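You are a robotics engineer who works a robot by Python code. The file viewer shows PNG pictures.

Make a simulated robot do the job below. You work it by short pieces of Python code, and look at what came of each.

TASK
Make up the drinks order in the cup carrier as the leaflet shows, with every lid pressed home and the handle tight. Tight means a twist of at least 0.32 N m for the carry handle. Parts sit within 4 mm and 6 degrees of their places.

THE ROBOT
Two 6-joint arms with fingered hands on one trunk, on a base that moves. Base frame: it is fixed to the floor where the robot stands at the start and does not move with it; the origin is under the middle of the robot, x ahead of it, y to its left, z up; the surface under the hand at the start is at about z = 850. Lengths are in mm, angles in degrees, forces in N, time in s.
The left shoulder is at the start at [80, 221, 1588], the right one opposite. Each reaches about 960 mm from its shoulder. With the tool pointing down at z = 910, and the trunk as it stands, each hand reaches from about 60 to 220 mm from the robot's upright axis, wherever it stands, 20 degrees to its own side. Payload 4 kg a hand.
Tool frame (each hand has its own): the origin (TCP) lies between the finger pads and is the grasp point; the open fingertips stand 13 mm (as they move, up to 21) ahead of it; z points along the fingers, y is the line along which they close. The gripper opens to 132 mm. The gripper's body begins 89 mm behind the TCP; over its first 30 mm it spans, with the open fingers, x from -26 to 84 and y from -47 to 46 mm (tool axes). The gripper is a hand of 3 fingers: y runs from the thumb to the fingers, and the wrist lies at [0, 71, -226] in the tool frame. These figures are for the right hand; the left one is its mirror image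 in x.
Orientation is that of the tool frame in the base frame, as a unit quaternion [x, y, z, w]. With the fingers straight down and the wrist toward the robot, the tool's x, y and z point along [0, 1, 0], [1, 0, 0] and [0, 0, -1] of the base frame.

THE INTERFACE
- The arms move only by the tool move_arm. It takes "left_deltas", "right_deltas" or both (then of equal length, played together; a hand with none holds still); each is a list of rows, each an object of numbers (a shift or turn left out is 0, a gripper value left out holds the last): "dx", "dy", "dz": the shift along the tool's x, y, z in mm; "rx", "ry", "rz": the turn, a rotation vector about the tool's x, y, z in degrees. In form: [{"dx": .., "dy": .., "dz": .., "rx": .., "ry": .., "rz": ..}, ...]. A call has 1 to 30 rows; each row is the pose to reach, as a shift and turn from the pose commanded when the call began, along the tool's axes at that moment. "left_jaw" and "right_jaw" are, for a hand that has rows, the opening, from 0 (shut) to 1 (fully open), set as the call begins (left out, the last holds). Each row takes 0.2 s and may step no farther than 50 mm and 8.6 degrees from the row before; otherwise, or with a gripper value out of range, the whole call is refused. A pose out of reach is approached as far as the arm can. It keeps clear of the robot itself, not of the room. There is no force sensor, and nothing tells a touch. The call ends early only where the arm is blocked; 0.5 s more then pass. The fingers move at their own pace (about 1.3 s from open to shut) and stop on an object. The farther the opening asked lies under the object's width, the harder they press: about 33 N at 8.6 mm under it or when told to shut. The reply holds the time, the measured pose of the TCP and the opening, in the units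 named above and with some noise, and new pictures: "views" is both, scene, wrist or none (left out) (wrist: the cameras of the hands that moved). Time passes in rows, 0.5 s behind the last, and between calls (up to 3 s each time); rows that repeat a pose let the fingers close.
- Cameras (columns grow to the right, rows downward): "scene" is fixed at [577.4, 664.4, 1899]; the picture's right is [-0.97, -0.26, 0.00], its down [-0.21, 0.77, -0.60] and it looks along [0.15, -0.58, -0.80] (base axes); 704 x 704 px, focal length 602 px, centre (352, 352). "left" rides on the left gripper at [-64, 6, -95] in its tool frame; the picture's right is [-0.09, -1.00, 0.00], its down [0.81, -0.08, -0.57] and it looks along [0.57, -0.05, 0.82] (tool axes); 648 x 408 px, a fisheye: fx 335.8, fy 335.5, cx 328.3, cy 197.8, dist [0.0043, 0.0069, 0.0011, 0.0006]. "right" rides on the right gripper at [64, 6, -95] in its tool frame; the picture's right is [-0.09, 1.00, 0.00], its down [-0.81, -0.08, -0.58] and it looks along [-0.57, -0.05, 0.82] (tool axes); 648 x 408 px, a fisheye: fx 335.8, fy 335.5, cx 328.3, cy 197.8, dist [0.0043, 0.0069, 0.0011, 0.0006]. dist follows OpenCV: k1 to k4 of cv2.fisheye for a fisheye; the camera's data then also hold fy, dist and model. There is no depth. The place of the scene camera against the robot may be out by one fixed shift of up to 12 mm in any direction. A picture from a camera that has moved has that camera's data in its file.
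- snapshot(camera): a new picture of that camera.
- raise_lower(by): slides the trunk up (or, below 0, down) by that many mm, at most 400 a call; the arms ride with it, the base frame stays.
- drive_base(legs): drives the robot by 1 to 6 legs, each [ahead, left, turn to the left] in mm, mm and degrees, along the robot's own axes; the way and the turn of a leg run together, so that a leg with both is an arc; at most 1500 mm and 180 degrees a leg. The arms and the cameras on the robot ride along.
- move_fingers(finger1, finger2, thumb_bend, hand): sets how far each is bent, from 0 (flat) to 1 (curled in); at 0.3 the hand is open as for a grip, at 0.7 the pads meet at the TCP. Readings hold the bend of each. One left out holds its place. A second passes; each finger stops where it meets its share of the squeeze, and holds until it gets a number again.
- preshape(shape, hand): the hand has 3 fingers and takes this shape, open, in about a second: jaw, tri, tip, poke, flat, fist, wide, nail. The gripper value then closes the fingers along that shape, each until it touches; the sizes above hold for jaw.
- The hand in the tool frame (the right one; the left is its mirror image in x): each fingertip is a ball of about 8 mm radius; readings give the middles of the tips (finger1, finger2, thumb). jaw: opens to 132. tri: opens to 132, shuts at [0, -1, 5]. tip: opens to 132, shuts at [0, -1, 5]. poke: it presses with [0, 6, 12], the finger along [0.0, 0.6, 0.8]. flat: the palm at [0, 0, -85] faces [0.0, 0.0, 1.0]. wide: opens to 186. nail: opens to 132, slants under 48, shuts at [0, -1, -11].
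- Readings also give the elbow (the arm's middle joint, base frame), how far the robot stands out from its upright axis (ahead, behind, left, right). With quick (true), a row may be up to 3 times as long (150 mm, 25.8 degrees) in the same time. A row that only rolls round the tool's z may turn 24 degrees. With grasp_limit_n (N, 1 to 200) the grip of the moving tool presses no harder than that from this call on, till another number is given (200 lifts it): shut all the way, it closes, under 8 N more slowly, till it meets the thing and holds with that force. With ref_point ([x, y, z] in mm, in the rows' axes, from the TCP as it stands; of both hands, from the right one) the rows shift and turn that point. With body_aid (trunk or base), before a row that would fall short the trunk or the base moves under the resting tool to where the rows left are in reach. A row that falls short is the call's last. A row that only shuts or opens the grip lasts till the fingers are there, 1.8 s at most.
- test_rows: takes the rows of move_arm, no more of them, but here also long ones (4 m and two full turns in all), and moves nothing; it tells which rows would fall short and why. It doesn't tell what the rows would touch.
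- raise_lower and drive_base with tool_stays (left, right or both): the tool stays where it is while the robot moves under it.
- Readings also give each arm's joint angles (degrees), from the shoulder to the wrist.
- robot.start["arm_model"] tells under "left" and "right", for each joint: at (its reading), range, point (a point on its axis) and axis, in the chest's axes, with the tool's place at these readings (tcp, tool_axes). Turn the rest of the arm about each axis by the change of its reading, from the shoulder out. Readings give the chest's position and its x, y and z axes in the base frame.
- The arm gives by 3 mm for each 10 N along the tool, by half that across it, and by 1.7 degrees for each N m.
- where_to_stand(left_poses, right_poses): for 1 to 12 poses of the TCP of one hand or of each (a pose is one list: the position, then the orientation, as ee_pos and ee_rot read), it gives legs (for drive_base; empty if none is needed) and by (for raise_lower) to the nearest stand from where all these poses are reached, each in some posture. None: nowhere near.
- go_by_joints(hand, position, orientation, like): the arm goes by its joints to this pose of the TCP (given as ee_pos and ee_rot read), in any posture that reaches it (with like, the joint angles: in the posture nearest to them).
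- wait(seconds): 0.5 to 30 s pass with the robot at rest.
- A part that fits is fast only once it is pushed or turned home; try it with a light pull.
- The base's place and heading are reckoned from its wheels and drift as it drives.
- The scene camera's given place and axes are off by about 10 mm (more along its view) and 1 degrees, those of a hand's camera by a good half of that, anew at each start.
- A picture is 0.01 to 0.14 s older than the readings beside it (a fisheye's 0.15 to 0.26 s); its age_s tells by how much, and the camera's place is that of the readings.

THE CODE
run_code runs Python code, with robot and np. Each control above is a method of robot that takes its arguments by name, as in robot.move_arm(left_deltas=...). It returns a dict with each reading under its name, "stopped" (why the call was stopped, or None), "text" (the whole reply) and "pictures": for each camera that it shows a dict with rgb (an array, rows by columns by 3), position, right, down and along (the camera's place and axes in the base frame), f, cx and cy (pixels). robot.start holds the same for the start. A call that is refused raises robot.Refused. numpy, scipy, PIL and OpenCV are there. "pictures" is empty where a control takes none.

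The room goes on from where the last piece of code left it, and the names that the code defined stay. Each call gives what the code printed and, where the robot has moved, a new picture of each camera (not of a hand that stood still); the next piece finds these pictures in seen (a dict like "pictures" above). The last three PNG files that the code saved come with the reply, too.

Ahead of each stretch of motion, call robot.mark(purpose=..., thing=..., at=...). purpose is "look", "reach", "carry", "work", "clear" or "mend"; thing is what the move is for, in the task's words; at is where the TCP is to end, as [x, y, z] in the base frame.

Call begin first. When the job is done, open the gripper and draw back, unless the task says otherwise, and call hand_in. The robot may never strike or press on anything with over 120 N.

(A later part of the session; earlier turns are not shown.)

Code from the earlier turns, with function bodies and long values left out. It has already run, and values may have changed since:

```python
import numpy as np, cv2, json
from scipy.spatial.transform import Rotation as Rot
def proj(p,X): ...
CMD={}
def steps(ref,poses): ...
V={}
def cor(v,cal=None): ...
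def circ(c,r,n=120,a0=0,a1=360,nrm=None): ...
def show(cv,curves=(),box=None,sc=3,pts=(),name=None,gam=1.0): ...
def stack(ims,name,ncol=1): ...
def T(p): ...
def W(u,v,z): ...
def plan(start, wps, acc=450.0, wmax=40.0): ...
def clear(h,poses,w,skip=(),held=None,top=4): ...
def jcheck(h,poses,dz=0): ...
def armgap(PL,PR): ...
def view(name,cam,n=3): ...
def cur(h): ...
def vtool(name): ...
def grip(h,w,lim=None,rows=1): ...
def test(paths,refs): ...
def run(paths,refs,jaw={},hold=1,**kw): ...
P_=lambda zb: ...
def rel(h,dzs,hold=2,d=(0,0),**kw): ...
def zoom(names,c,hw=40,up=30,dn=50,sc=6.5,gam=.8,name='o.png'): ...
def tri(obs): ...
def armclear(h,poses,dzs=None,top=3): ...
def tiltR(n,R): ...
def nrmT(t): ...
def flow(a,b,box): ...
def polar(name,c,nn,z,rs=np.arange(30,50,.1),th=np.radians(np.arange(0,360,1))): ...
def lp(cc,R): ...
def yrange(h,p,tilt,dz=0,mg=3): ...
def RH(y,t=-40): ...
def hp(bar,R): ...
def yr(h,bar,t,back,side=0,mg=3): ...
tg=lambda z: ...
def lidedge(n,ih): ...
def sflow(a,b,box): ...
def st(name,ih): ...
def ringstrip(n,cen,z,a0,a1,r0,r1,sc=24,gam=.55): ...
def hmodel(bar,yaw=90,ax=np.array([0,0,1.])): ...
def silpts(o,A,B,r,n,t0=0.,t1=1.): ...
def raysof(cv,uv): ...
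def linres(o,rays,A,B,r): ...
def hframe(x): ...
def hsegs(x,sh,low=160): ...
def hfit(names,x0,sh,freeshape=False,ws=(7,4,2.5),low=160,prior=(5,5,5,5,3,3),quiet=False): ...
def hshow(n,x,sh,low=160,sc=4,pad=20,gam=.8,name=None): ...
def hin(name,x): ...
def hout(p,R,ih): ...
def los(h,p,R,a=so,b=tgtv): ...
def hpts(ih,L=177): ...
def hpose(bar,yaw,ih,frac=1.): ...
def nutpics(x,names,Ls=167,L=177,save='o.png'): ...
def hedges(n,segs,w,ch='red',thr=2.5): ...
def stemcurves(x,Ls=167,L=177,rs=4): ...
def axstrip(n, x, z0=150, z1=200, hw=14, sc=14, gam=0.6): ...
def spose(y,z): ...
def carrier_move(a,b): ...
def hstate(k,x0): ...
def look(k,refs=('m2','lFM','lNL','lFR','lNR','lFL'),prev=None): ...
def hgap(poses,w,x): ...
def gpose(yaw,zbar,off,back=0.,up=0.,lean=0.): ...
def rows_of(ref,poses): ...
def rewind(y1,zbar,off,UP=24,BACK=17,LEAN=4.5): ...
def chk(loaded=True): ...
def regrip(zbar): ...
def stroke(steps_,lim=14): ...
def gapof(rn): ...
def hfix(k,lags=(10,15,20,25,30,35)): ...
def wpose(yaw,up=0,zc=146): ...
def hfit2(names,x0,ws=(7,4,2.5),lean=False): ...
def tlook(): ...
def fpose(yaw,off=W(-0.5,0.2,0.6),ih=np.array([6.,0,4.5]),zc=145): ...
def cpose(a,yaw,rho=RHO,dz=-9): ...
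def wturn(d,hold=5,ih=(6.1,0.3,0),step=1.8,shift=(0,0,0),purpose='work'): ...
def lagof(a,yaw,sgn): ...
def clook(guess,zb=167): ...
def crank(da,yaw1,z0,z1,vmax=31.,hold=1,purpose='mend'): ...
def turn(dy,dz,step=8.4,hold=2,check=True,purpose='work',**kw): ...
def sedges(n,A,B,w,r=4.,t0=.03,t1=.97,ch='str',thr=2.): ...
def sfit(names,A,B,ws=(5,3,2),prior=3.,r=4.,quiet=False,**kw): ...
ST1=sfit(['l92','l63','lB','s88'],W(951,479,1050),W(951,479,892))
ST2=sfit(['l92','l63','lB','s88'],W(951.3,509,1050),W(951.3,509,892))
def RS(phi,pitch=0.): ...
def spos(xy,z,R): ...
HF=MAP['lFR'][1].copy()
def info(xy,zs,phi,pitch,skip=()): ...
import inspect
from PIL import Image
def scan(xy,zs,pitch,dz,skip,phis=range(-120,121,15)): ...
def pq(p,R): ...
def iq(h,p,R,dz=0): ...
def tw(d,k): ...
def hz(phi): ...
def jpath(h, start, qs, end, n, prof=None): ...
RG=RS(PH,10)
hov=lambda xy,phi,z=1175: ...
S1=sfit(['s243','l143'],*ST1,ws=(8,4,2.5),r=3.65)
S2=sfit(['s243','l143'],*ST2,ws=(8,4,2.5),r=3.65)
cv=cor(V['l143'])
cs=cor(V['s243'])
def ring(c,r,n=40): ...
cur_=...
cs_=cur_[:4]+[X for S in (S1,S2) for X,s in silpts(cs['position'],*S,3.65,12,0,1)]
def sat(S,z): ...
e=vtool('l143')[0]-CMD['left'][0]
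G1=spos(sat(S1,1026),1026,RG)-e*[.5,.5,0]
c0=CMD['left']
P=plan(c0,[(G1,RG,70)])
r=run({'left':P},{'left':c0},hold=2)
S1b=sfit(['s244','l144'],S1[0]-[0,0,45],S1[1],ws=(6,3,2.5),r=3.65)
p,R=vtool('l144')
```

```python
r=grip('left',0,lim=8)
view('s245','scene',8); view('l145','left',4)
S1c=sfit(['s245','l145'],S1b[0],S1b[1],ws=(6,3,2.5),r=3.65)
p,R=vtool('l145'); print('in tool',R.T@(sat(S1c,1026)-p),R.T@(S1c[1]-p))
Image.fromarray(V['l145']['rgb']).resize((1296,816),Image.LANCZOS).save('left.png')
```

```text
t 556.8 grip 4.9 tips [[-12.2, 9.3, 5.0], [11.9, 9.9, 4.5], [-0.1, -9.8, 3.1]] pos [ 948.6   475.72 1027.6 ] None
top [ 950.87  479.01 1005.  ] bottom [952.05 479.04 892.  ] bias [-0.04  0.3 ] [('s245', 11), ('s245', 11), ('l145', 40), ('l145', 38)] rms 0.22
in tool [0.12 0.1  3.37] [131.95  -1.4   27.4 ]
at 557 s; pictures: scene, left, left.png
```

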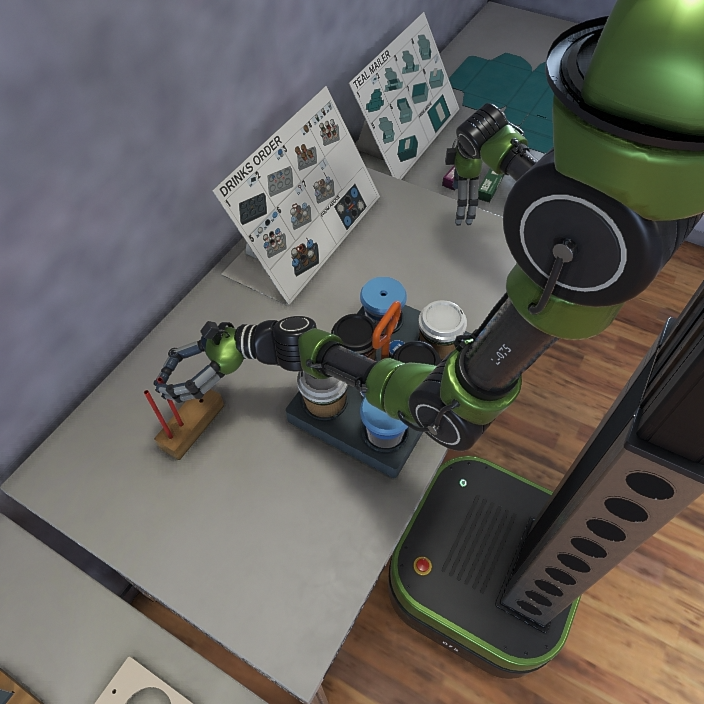

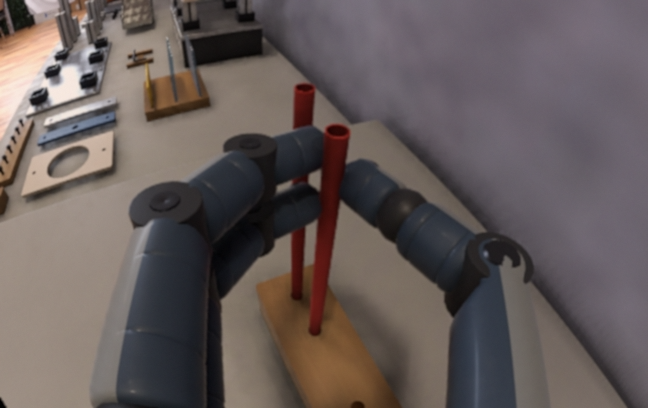

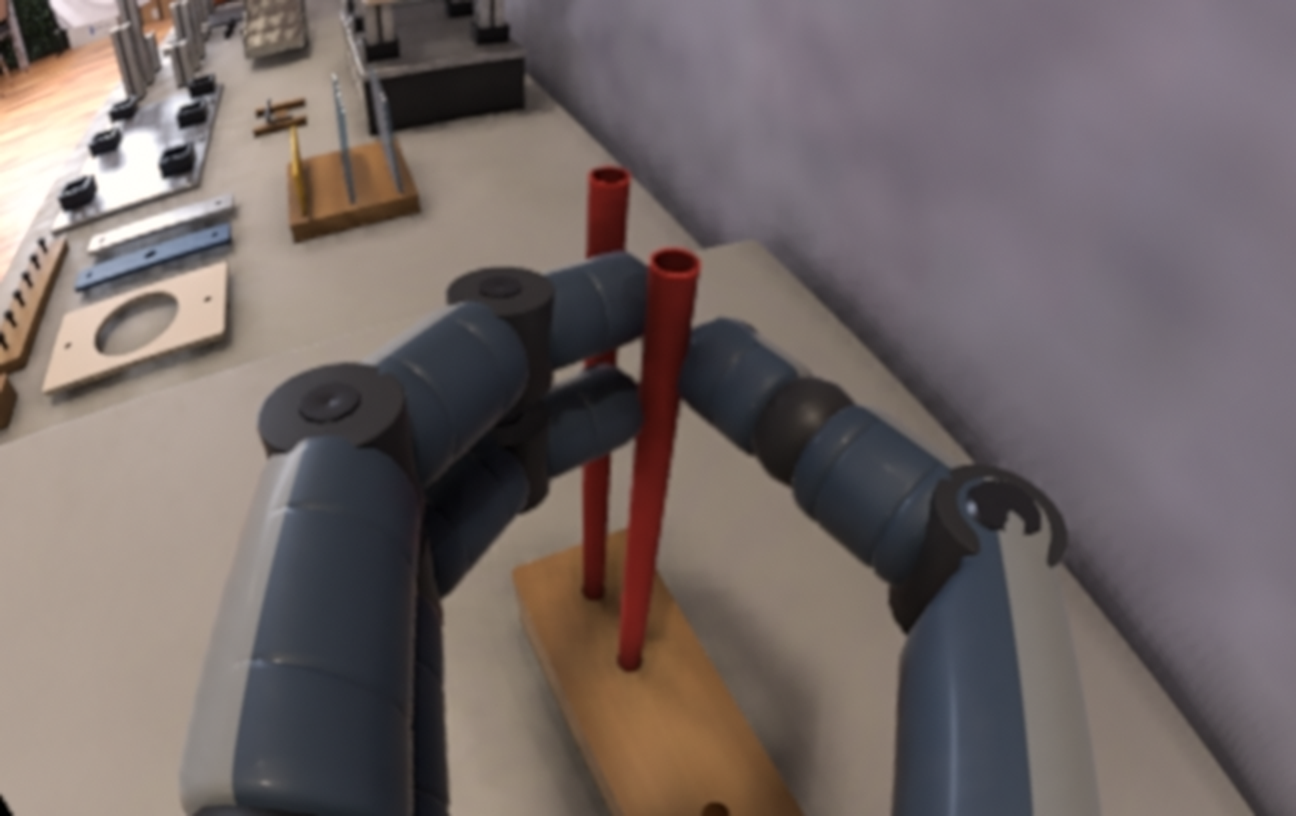

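```python
c0=CMD['left']; robot.mark(purpose='carry',thing='first straw',at=list(map(float,spos(HF,1022,RS(18,10)))))
P=plan(c0,[(c0[0]+[0,0,35],c0[1],50,5),(c0[0]+[0,0,100],c0[1],130)]); print(len(P),[round(p[2]-c0[0][2]) for p,R in P])
r=run({'left':P},{'left':c0},hold=2)
view('s246','scene',8); view('l146','left',4); print(r['left_fingertips'])
Image.fromarray(V['l146']['rgb']).resize((1296,816),Image.LANCZOS).save('left.png')
stack([show(cor(V[n]),[],(110,300,260,470),6) for n in ('s245','s246')],'o.png',2)
```

```text
7 [7, 17, 27, 42, 68, 91, 100]
t=559.1 left: T[ 949.71  475.38 1127.31] err [ 1.34 -0.7   0.53] yawT 152.1 tilt [26.41 49.84] grip 4.7 chestz 1586.8
[[-12.2, 9.3, 5.0], [11.9, 9.9, 4.5], [-0.1, -9.8, 3.1]]
at 559 s; pictures: scene, left, left.png, o.png
```

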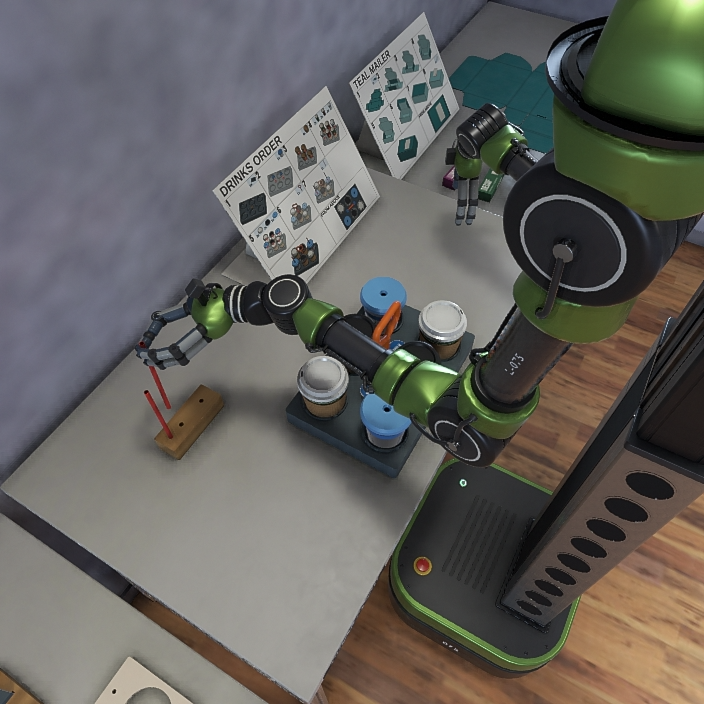

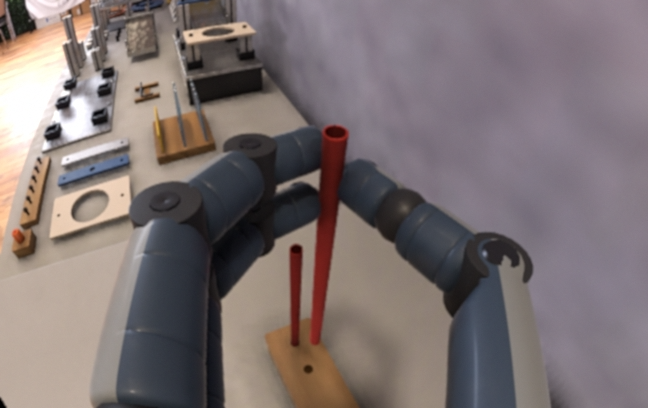

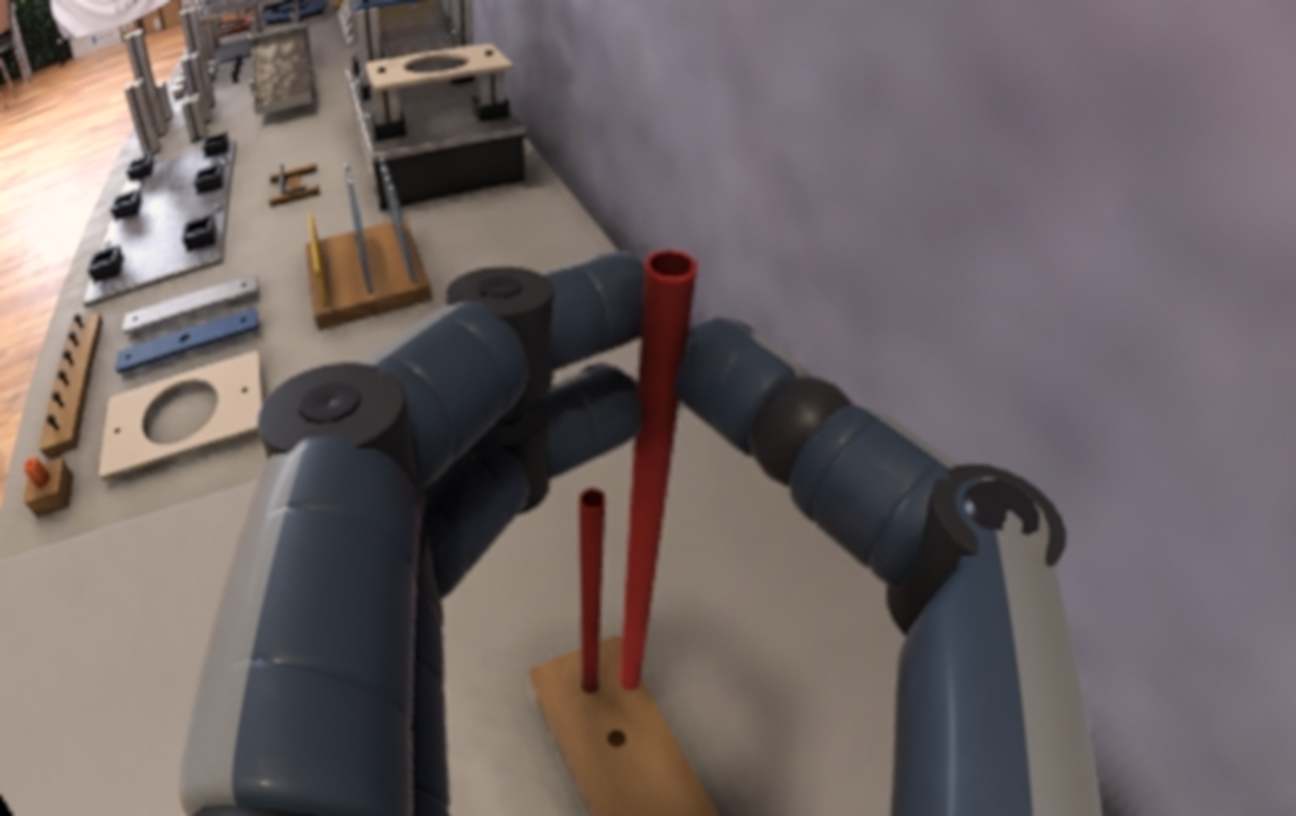

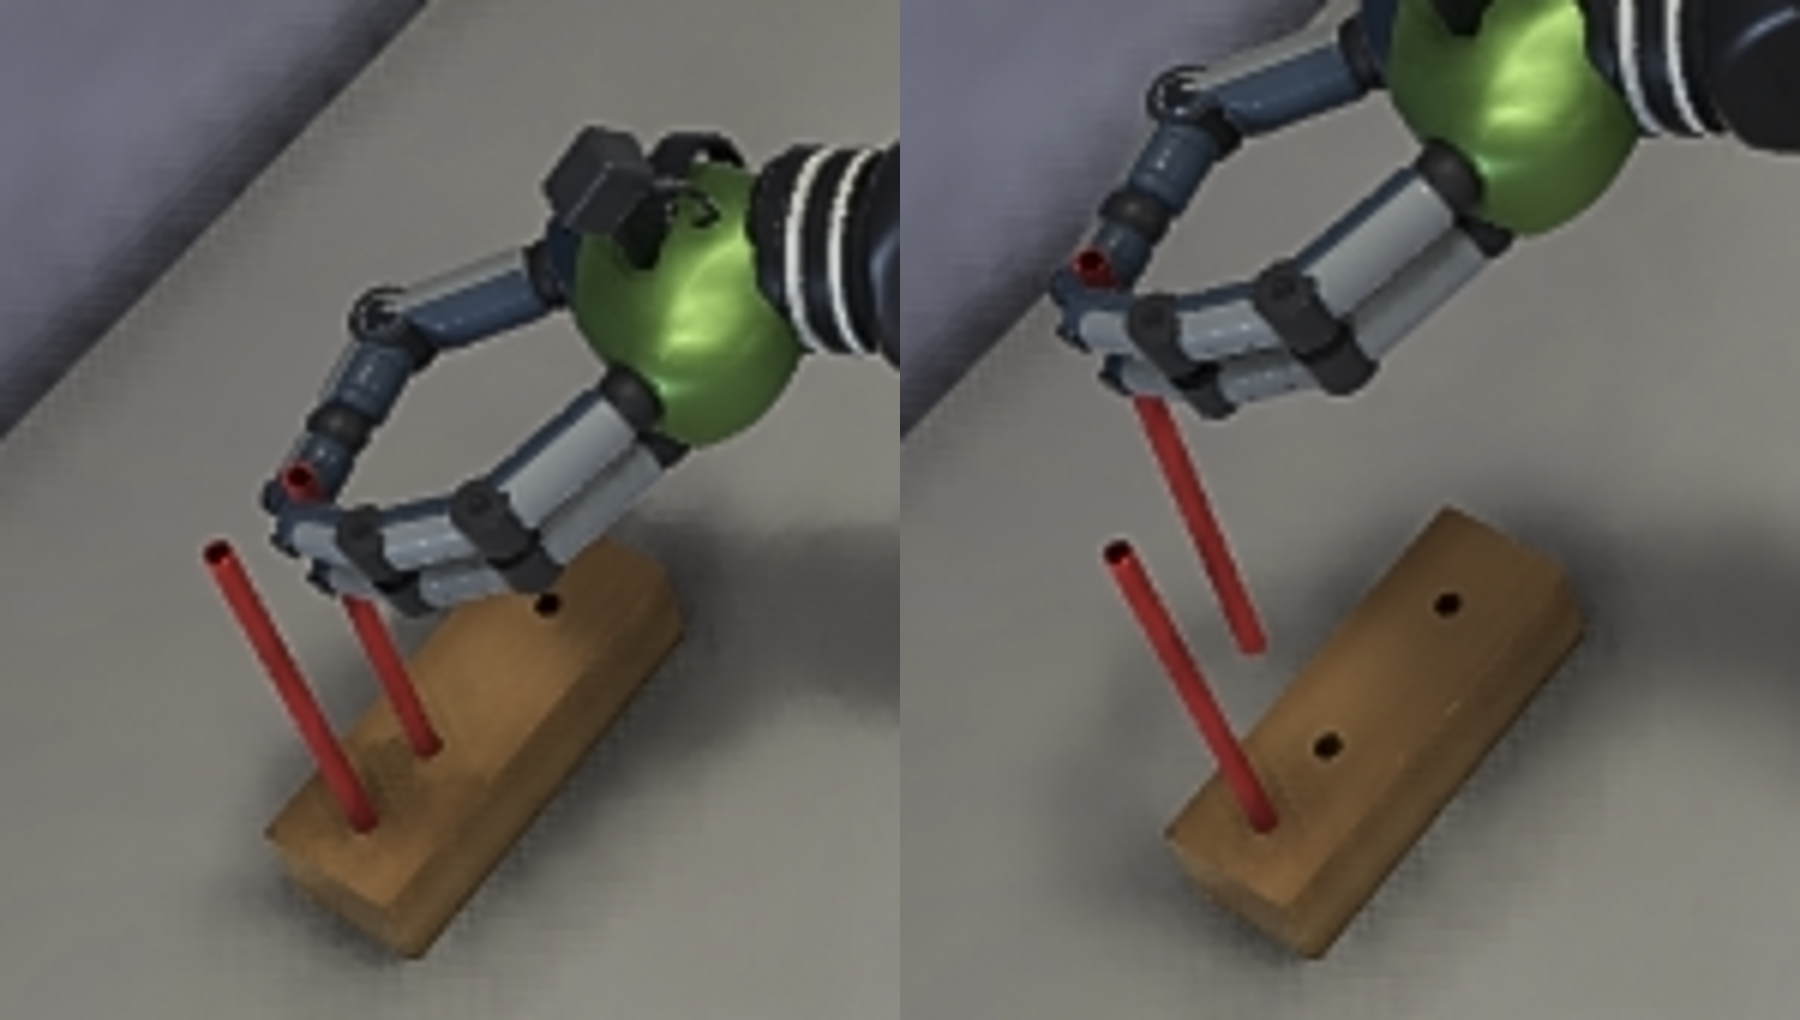

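```python
from scipy.ndimage import map_coordinates
def redness(v):
    im=np.asarray(v.get('f32',v['rgb']),float); return im[...,0]-(im[...,1]+im[...,2])/2
def send(n,S,z0,sgn,r=3.65,span=14):
    # height of the straw's end (sgn -1 bottom, +1 top) from where the red stops along its picture
    cv=cor(V[n]); A,B=S; ax=(A-B)/np.linalg.norm(A-B); zs=np.arange(z0-span,z0+span,.25)
    C=np.array([sat(S,z) for z in zs]); w=cv['position']-C; w-=np.outer(w@ax,ax); w/=np.linalg.norm(w,axis=1)[:,None]
    uv=proj(cv,C+(-sgn)*r*w); f=map_coordinates(redness(V[n]),[uv[:,1],uv[:,0]],order=3)
    g=np.gradient(f)*(-sgn); k=np.argmax(g); lo=max(0,k-16); hi=k+17; ww=np.maximum(g[lo:hi]-g[k]*.4,0)
    return float((zs[lo:hi]*ww).sum()/ww.sum())
p,R=vtool('l146'); A0=p+R@np.array([.1,.1,3.4])
Sx=sfit(['s246','l146'],A0-[0,0,25],A0-[0,0,160],ws=(6,3,2.5),r=3.65)
print('bottom z',send('s246',Sx,962,-1),send('l146',Sx,962,-1,span=30),'top z',send('l146',Sx,1148,1,span=6))
zb=send('s246',Sx,962,-1); zt=send('l146',Sx,1148,1,span=6)
TIP=R.T@(sat(Sx,zb)-p); TOP=R.T@(sat(Sx,zt)-p); print('tip',TIP,'top',TOP,'L',np.linalg.norm(TIP-TOP),'lean',np.degrees(T(R@(TOP-TIP))[:2]/np.linalg.norm(TIP-TOP)))
cur_=[ring(sat(Sx,zt),3.65),ring(sat(Sx,zb),3.65)]
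stack([show(cor(V['l146']),cur_,(280,110,380,370),4),show(cor(V['s246']),cur_,(120,325,200,430),10)],'o.png',2)
```

```text
top [ 952.48  480.23 1101.62] bottom [956.83 482.32 966.62] bias [-0.05  0.26] [('s246', 16), ('s246', 16), ('l146', 41), ('l146', 40)] rms 0.2
bottom z 955.7515997729225 949.1173428687922 top z 1142.7601265577318
tip [167.18  -3.49  39.71] top [-15.98   0.72   1.63] L 187.12777016695094 lean [-1.84 -0.88]
at 559 s; pictures: o.png
```

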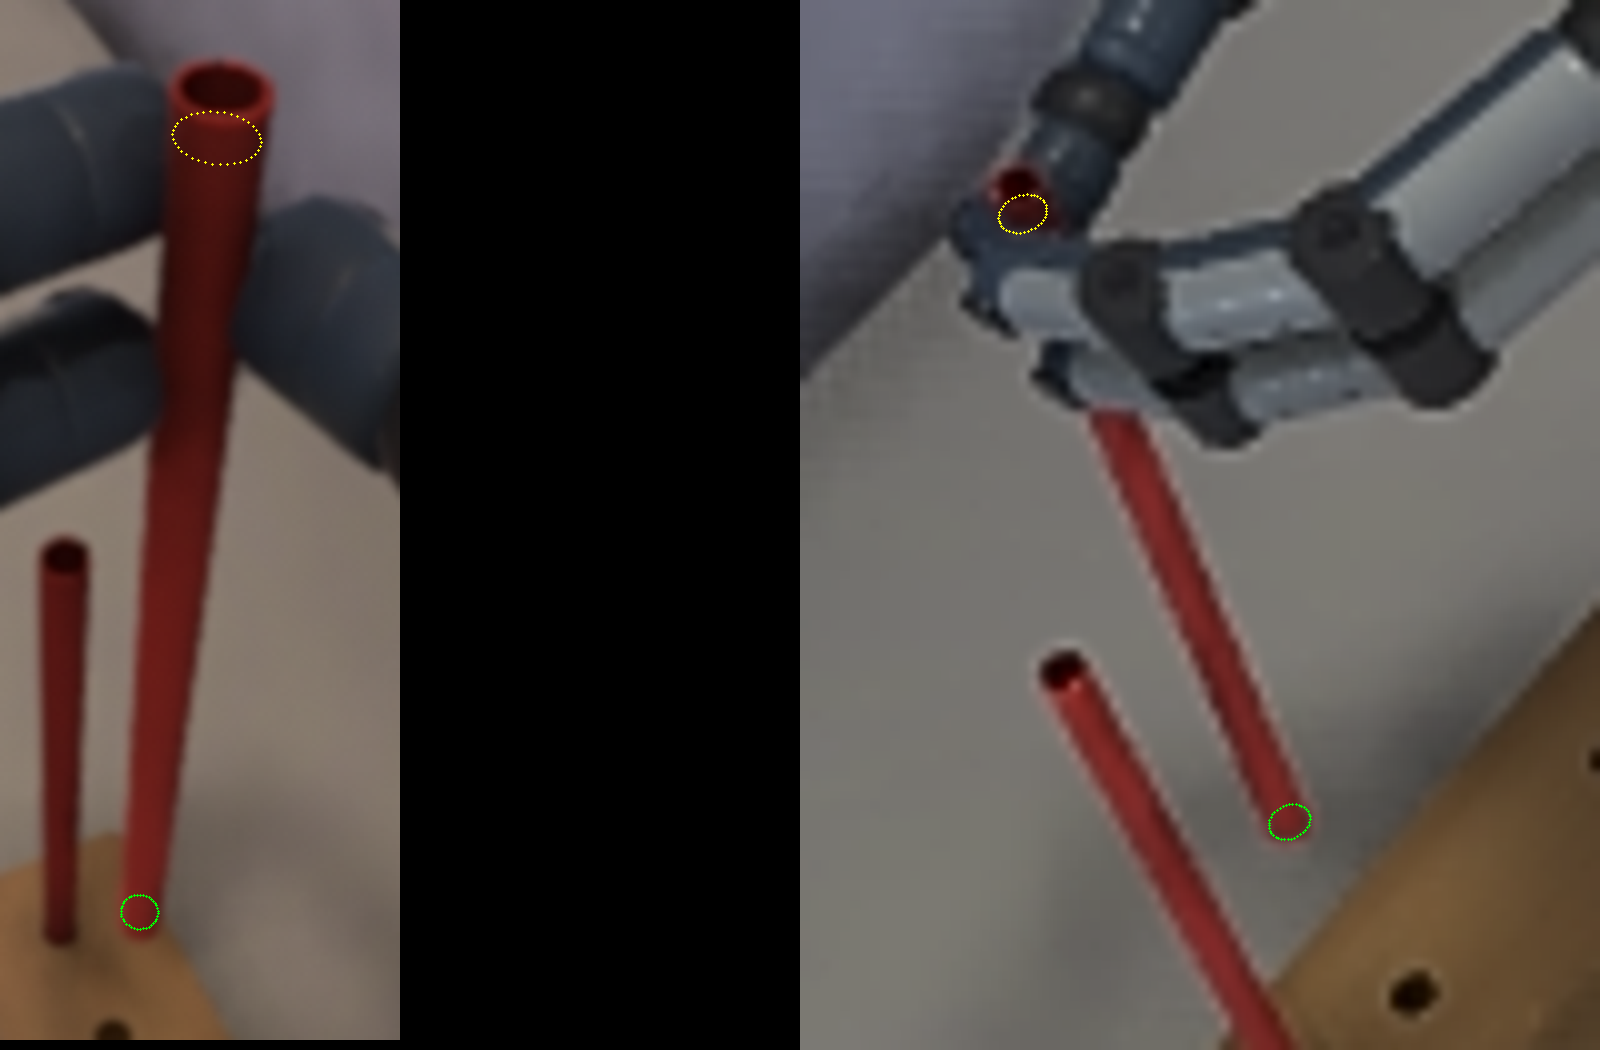

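```python
TIP=R.T@(sat(Sx,954)-p); TOP=R.T@(sat(Sx,1147.6)-p)
def spose(xy,ztip,phi,TIP,TOP):
    R=RS(phi,10); a=R@(TOP-TIP); a/=np.linalg.norm(a); k=np.cross(a,[0,0,1.]); R=Rot.from_rotvec(k/np.linalg.norm(k)*np.arcsin(np.linalg.norm(k))).as_matrix()@R
    return np.r_[xy[:2],ztip]-R@TIP,R
def heldpts(TIP,TOP): return np.linspace(TIP,TOP,20)
c0=CMD['left']; PHF=20
Hv=spose(HF,989,PHF,TIP,TOP); M1=spose(W(915,400,0),1008,60,TIP,TOP); M2=spose(W(775,110,0),1008,28,TIP,TOP)
P=plan(c0,[(M1[0],M1[1],200,50),(M2[0],M2[1],220,40),(Hv[0],Hv[1],110)])
print(len(P),steps(c0,P),clear('left',[c0]+P,6,skip=('T1',),held=heldpts(TIP,TOP)),armclear('left',P),jcheck('left',P),armgap(P,[CMD['right']]))
print([int(iq('left',*x)[5]) for x in P]); print([int(iq('left',*x)[4]) for x in P])
End=spose(HF,852,PHF,TIP,TOP)
print(test({'left':P+[End]},{'left':c0}),clear('left',[Hv,End],28),armclear('left',[End]),armgap([End],[CMD['right']]))
```

```text
14 (np.float64(41.902212038048525), np.float64(4.866850277940406)) {'cFR': 11, 'T2': 22, 'cFM': 27, 'block': 62} {'handle': 106, 'cFL': 143, 'cFM': 160} margin 35 maxstep 6 elbow z 1210 q [-72.  -6.   0. 102. 107.  53.  -9.] 37
[33, 36, 41, 45, 47, 49, 51, 52, 54, 55, 55, 55, 53, 53]
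[103, 106, 110, 112, 112, 111, 110, 110, 109, 109, 108, 108, 107, 107]
ok {'handle': 26, 'cNR': 27, 'cFR': 27, 'cFM': 46} {'cNR': 37, 'slNR': 74, 'cNM': 93} 94
at 559 s; pictures: scene
```

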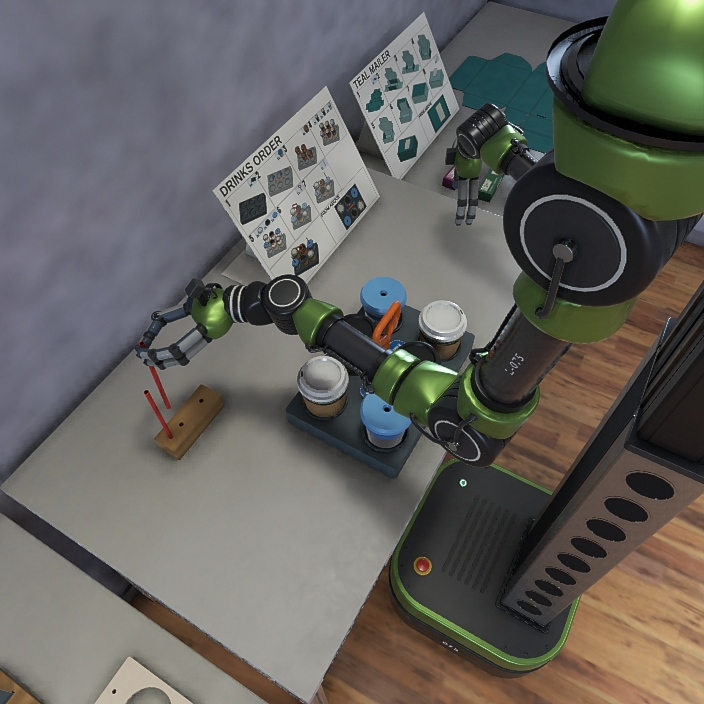

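```python
r=run({'left':P},{'left':c0},hold=2)
view('s247','scene',8); view('l147','left',4); print(r['left_fingertips'],r['left_joint angles'])
p,R=vtool('l147')
Sx=sfit(['s247','l147'],p+R@(TOP+(TIP-TOP)*.26),p+R@(TOP+(TIP-TOP)*.96),ws=(6,3,2.5),r=3.65)
zb=(p+R@TIP)[2]; print('pred tip',T(p+R@TIP),'fit tip',T(sat(Sx,zb)),'z',send('s247',Sx,zb,-1),send('l147',Sx,zb,-1,span=25),'hole',T(HF),'lean',np.degrees(T(Sx[0]-Sx[1])[:2]/np.linalg.norm(Sx[0]-Sx[1])))
cur_=[ring(sat(Sx,zb),3.65),ring(np.r_[HF[:2],977],7.7),ring(np.r_[HF[:2],974.8],4.7)]
u=proj(cor(V['l147']),sat(Sx,zb)); w=proj(cor(V['s247']),sat(Sx,zb))
stack([show(cor(V['l147']),cur_,(u[0]-60,u[1]-60,u[0]+60,u[1]+60),8),show(cor(V['s247']),cur_,(w[0]-40,w[1]-45,w[0]+40,w[1]+35),12)],'o.png',2)
```

```text
t=563.4 left: T[ 739.5    65.54 1161.6 ] err [ 0.56 -0.96 -0.95] yawT 110.3 tilt [52.52 19.76] grip 4.1 chestz 1586.4
[[-12.2, 9.3, 5.0], [12.3, 9.1, 4.9], [0.5, -10.3, 3.5]] [-72.9, -5.6, 0.0, 101.9, 107.0, 54.6, -8.8]
top [ 743.41   66.64 1131.41] bottom [746.56  67.25 995.81] bias [-0.06  0.21] [('s247', 18), ('s247', 18), ('l147', 38), ('l147', 38)] rms 0.16
pred tip [743.83  68.68 988.06] fit tip [746.74  67.29 988.06] z 990.9892012397556 985.6522787030336 hole [743.36  68.52 963.2 ] lean [-1.33 -0.26]
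at 563 s; pictures: scene, left, o.png
```

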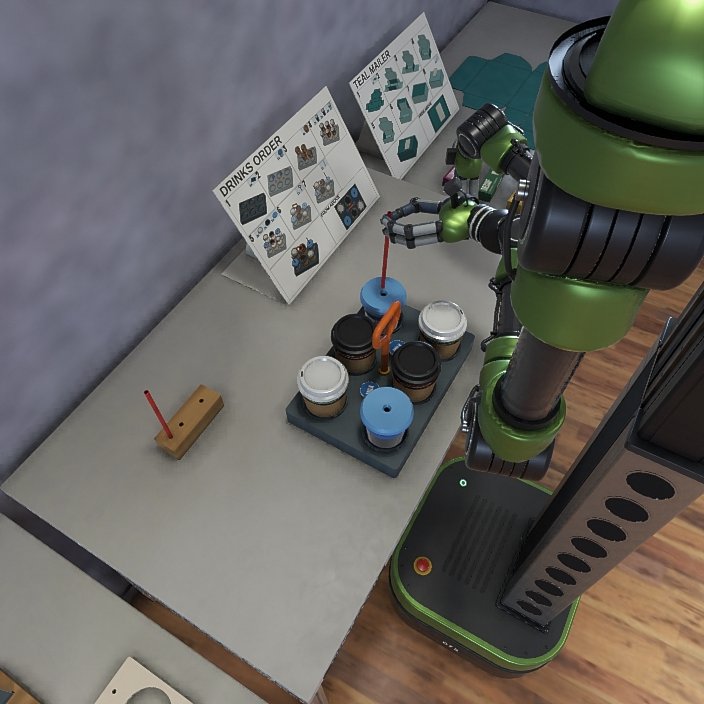

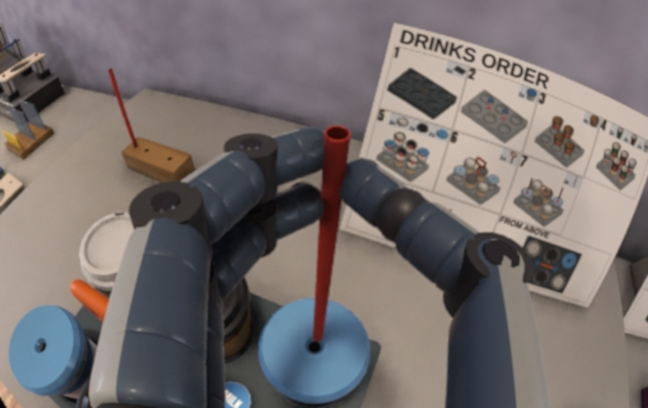

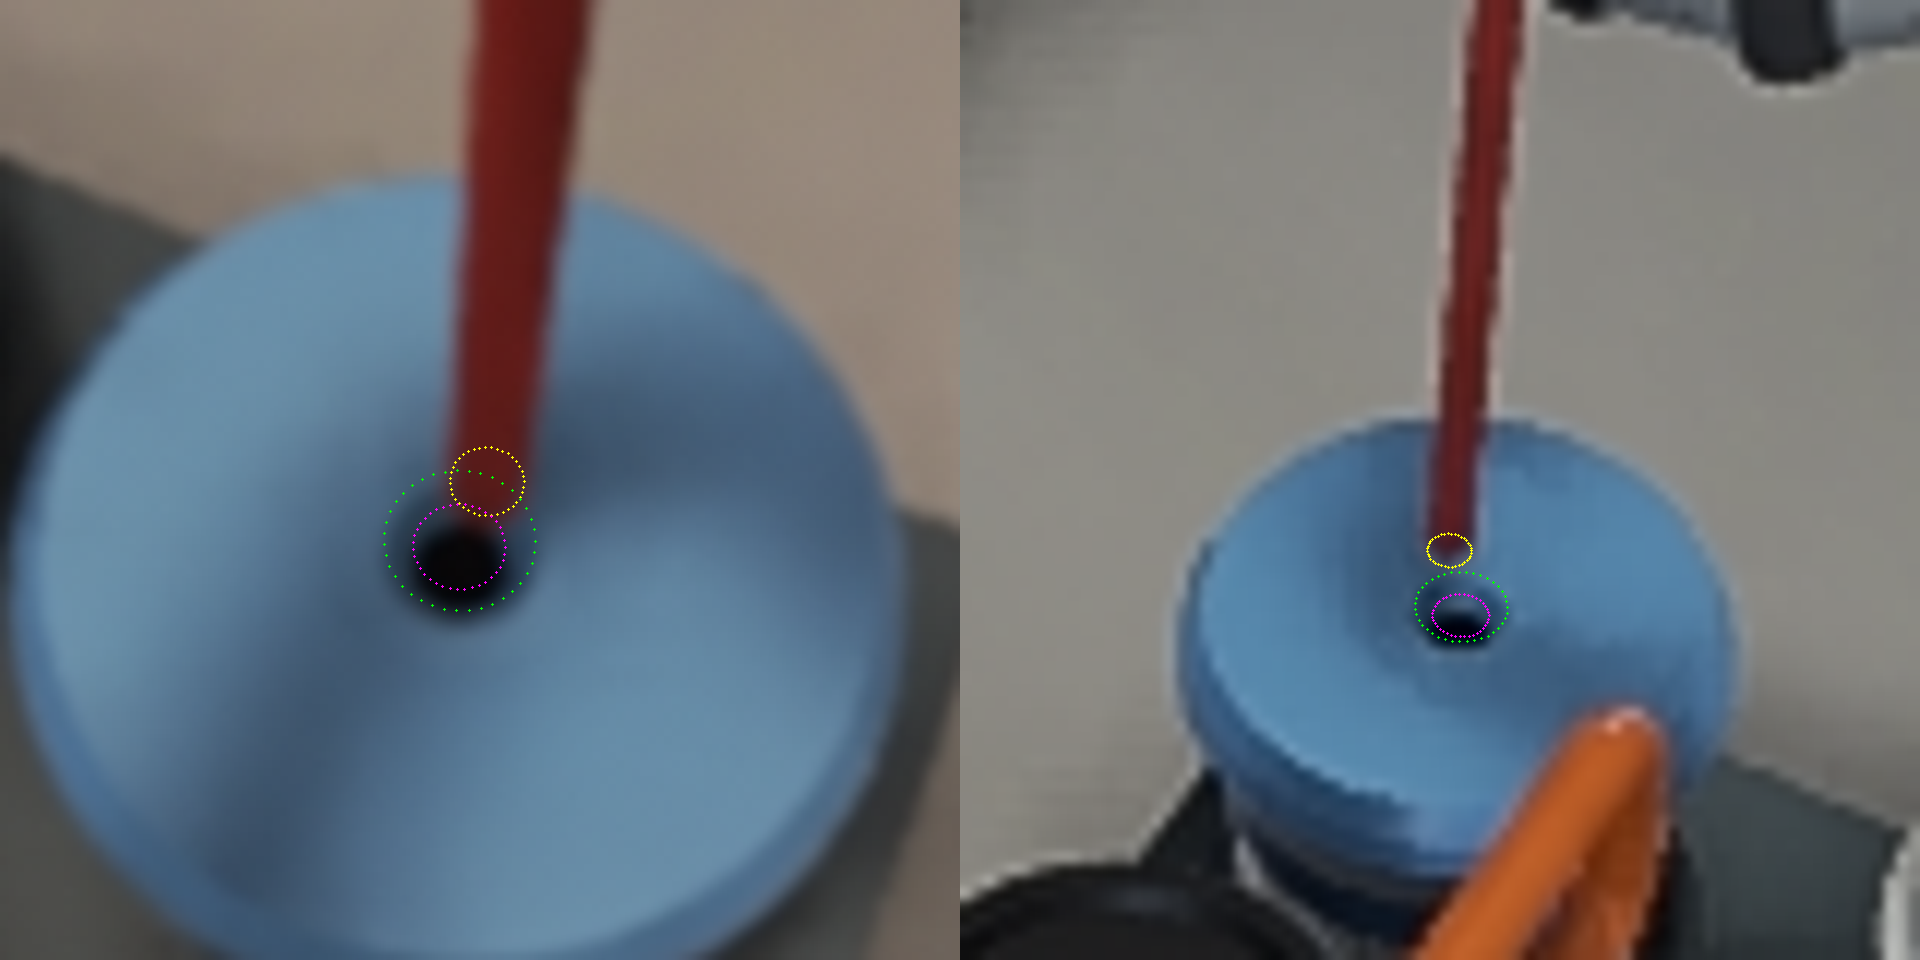

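```python
def inhand(vn,S,zb,L=194.):
    p,R=vtool(vn); b=sat(S,zb); a=(S[0]-S[1])/np.linalg.norm(S[0]-S[1]); return R.T@(b-p),R.T@(b+a*L-p)
TIP,TOP=inhand('l147',Sx,988.5); print(TIP,TOP)
c0=CMD['left']; e=vtool('l147')[0]-c0[0]; Re=vtool('l147')[1]@c0[1].T; print(T(e),np.degrees(Rot.from_matrix(Re).as_rotvec()))
def tgt(xy,z,phi): p,R=spose(xy,z,phi,TIP,TOP); return p-e,Re.T@R
hole=HF-hz(PHF)*.5
P=[tgt(hole,z,PHF) for z in (987,984,980,975,969,962,953,943)]
print(steps(c0,P))
r=run({'left':P},{'left':c0},hold=1)
view('s248','scene',8); view('l148','left',4); print(r['left_fingertips'])
p,R=vtool('l148')
Sx=sfit(['s248','l148'],p+R@(TOP+(TIP-TOP)*.26),np.r_[HF[:2],982],ws=(6,3,2.5),r=3.65)
print('at lid',T(sat(Sx,972)-HF),'lean',np.degrees(T(Sx[0]-Sx[1])[:2]/np.linalg.norm(Sx[0]-Sx[1])))
u=proj(cor(V['l148']),sat(Sx,975)); w=proj(cor(V['s248']),sat(Sx,975))
stack([show(cor(V['l148']),[],(u[0]-60,u[1]-60,u[0]+60,u[1]+60),7),show(cor(V['s248']),[],(w[0]-40,w[1]-45,w[0]+40,w[1]+35),10.5)],'o.png',2)
```

```text
[167.95  -5.83  42.16] [-20.99   0.47  -1.41]
[ 0.56 -0.96 -0.95] [ 0.36 -0.07  0.29]
(np.float64(10.0), np.float64(1.3860465148021857))
t=565.5 left: T[ 738.69   66.88 1116.75] err [-0.42 -1.48 -0.44] yawT 109.8 tilt [52.42 19.18] grip 4.0 chestz 1586.4
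[[-12.2, 9.3, 5.0], [12.3, 9.1, 4.9], [-0.3, -10.0, 4.6]]
top [ 743.05   67.95 1087.08] bottom [743.46  66.68 982.  ] bias [-0.05  0.47] [('s248', 13), ('s248', 13), ('l148', 33), ('l148', 33)] rms 0.2
at lid [ 0.14 -1.96  8.8 ] lean [-0.22  0.69]
at 566 s; pictures: scene, left, o.png
```

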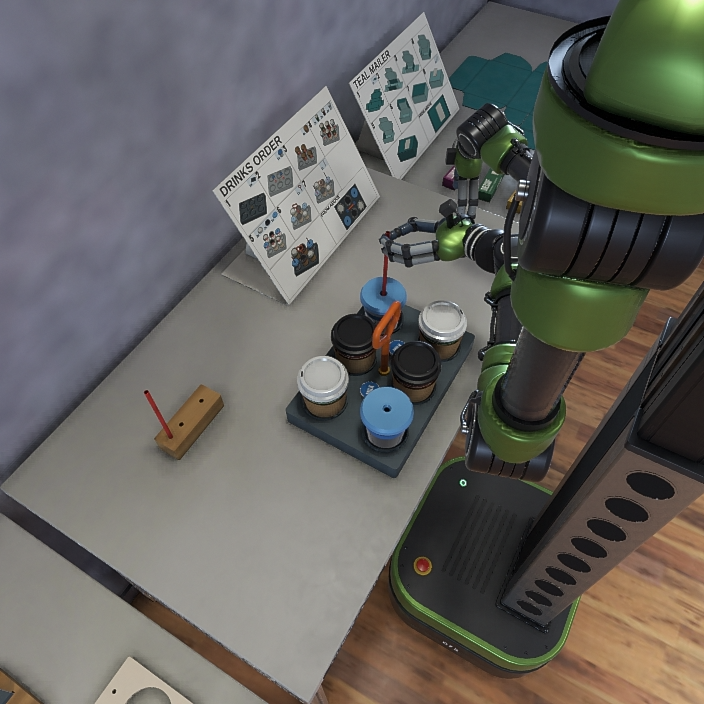

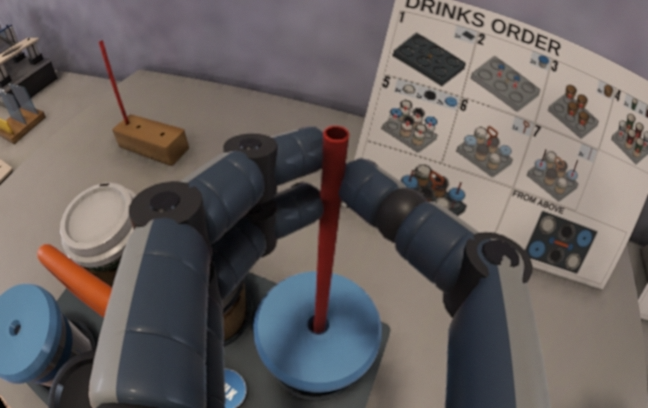

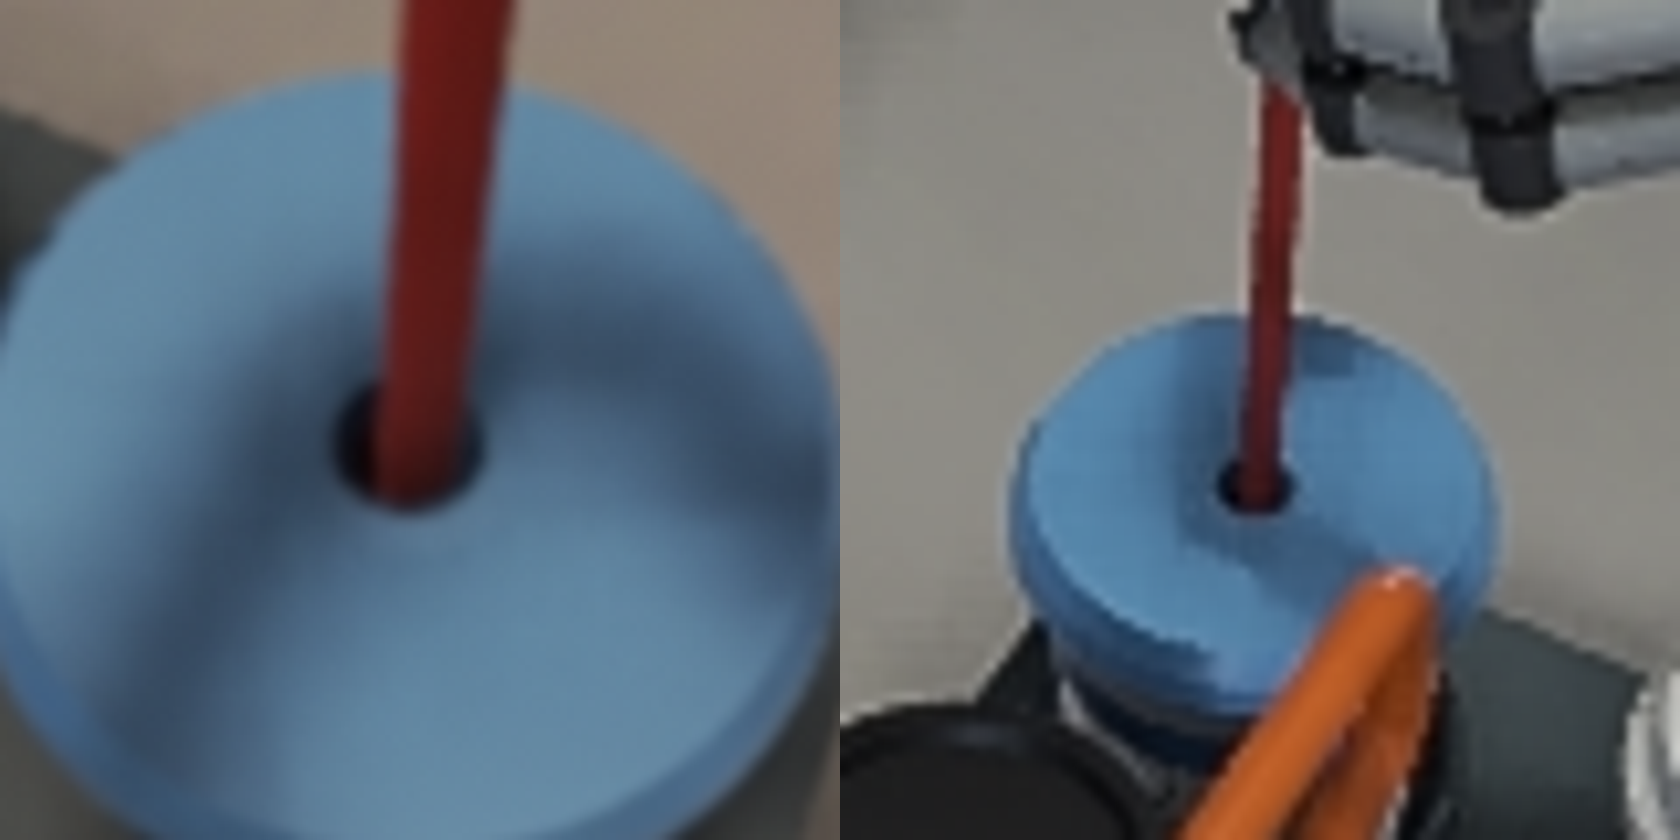

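```python
p,R=vtool('l148'); zt=(p+R@TOP)[2]; TIP,TOP=inhand('l148',Sx,zt-194); print(TIP,TOP)
def toppx(n):
    v=V[n]; f=redness(v)[115:150,315:360]; im=np.asarray(v['rgb'],float)[115:150,315:360]
    col=f[:,14:28].max(1); k=np.argmax(col>col.max()*.45); y=k-1+(col.max()*.45-col[k-1])/(col[k]-col[k-1]); return round(115+y,2)
print([toppx(n) for n in ('l145','l146','l147','l148')])
c0=CMD['left']; e=(vtool('l148')[0]-c0[0]+e)/2; Re=vtool('l148')[1]@c0[1].T
hole=HF+W(0,-.7,0)
P=[tgt(hole,z,PHF) for z in (936,924,909,894,880,869,861,856,853,851)]
print(steps(c0,P),T(P[0][0]-c0[0]),clear('left',P,6))
robot.mark(purpose='work',thing='first straw into the far blue lid',at=list(map(float,P[-1][0])))
r=run({'left':P},{'left':c0},hold=1)
view('s249','scene',8); view('l149','left',4); print(r['left_fingertips'],toppx('l149'))
stack([show(cor(V['l149']),[],(230,90,430,330),4),show(cor(V['s249']),[],(340,240,440,340),9.6)],'o.png',2)
```

```text
[167.66  -6.69  43.35] [-21.22   0.69  -0.31]
[np.float64(122.67), np.float64(124.45), np.float64(124.77), np.float64(124.81)]
(np.float64(15.0), np.float64(0.7484526231839214)) [-0.07 -0.76 -7.24] {'handle': 25, 'cFR': 27, 'cNR': 30, 'cFM': 48}
t=568.0 left: T[ 738.87   67.34 1028.12] err [-0.17 -0.25  3.18] yawT 109.8 tilt [52.35 19.47] grip 4.0 chestz 1586.7
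[[-12.2, 9.3, 5.0], [12.3, 9.1, 4.9], [-0.3, -10.0, 4.6]] 121.32
at 568 s; pictures: scene, left, o.png
```

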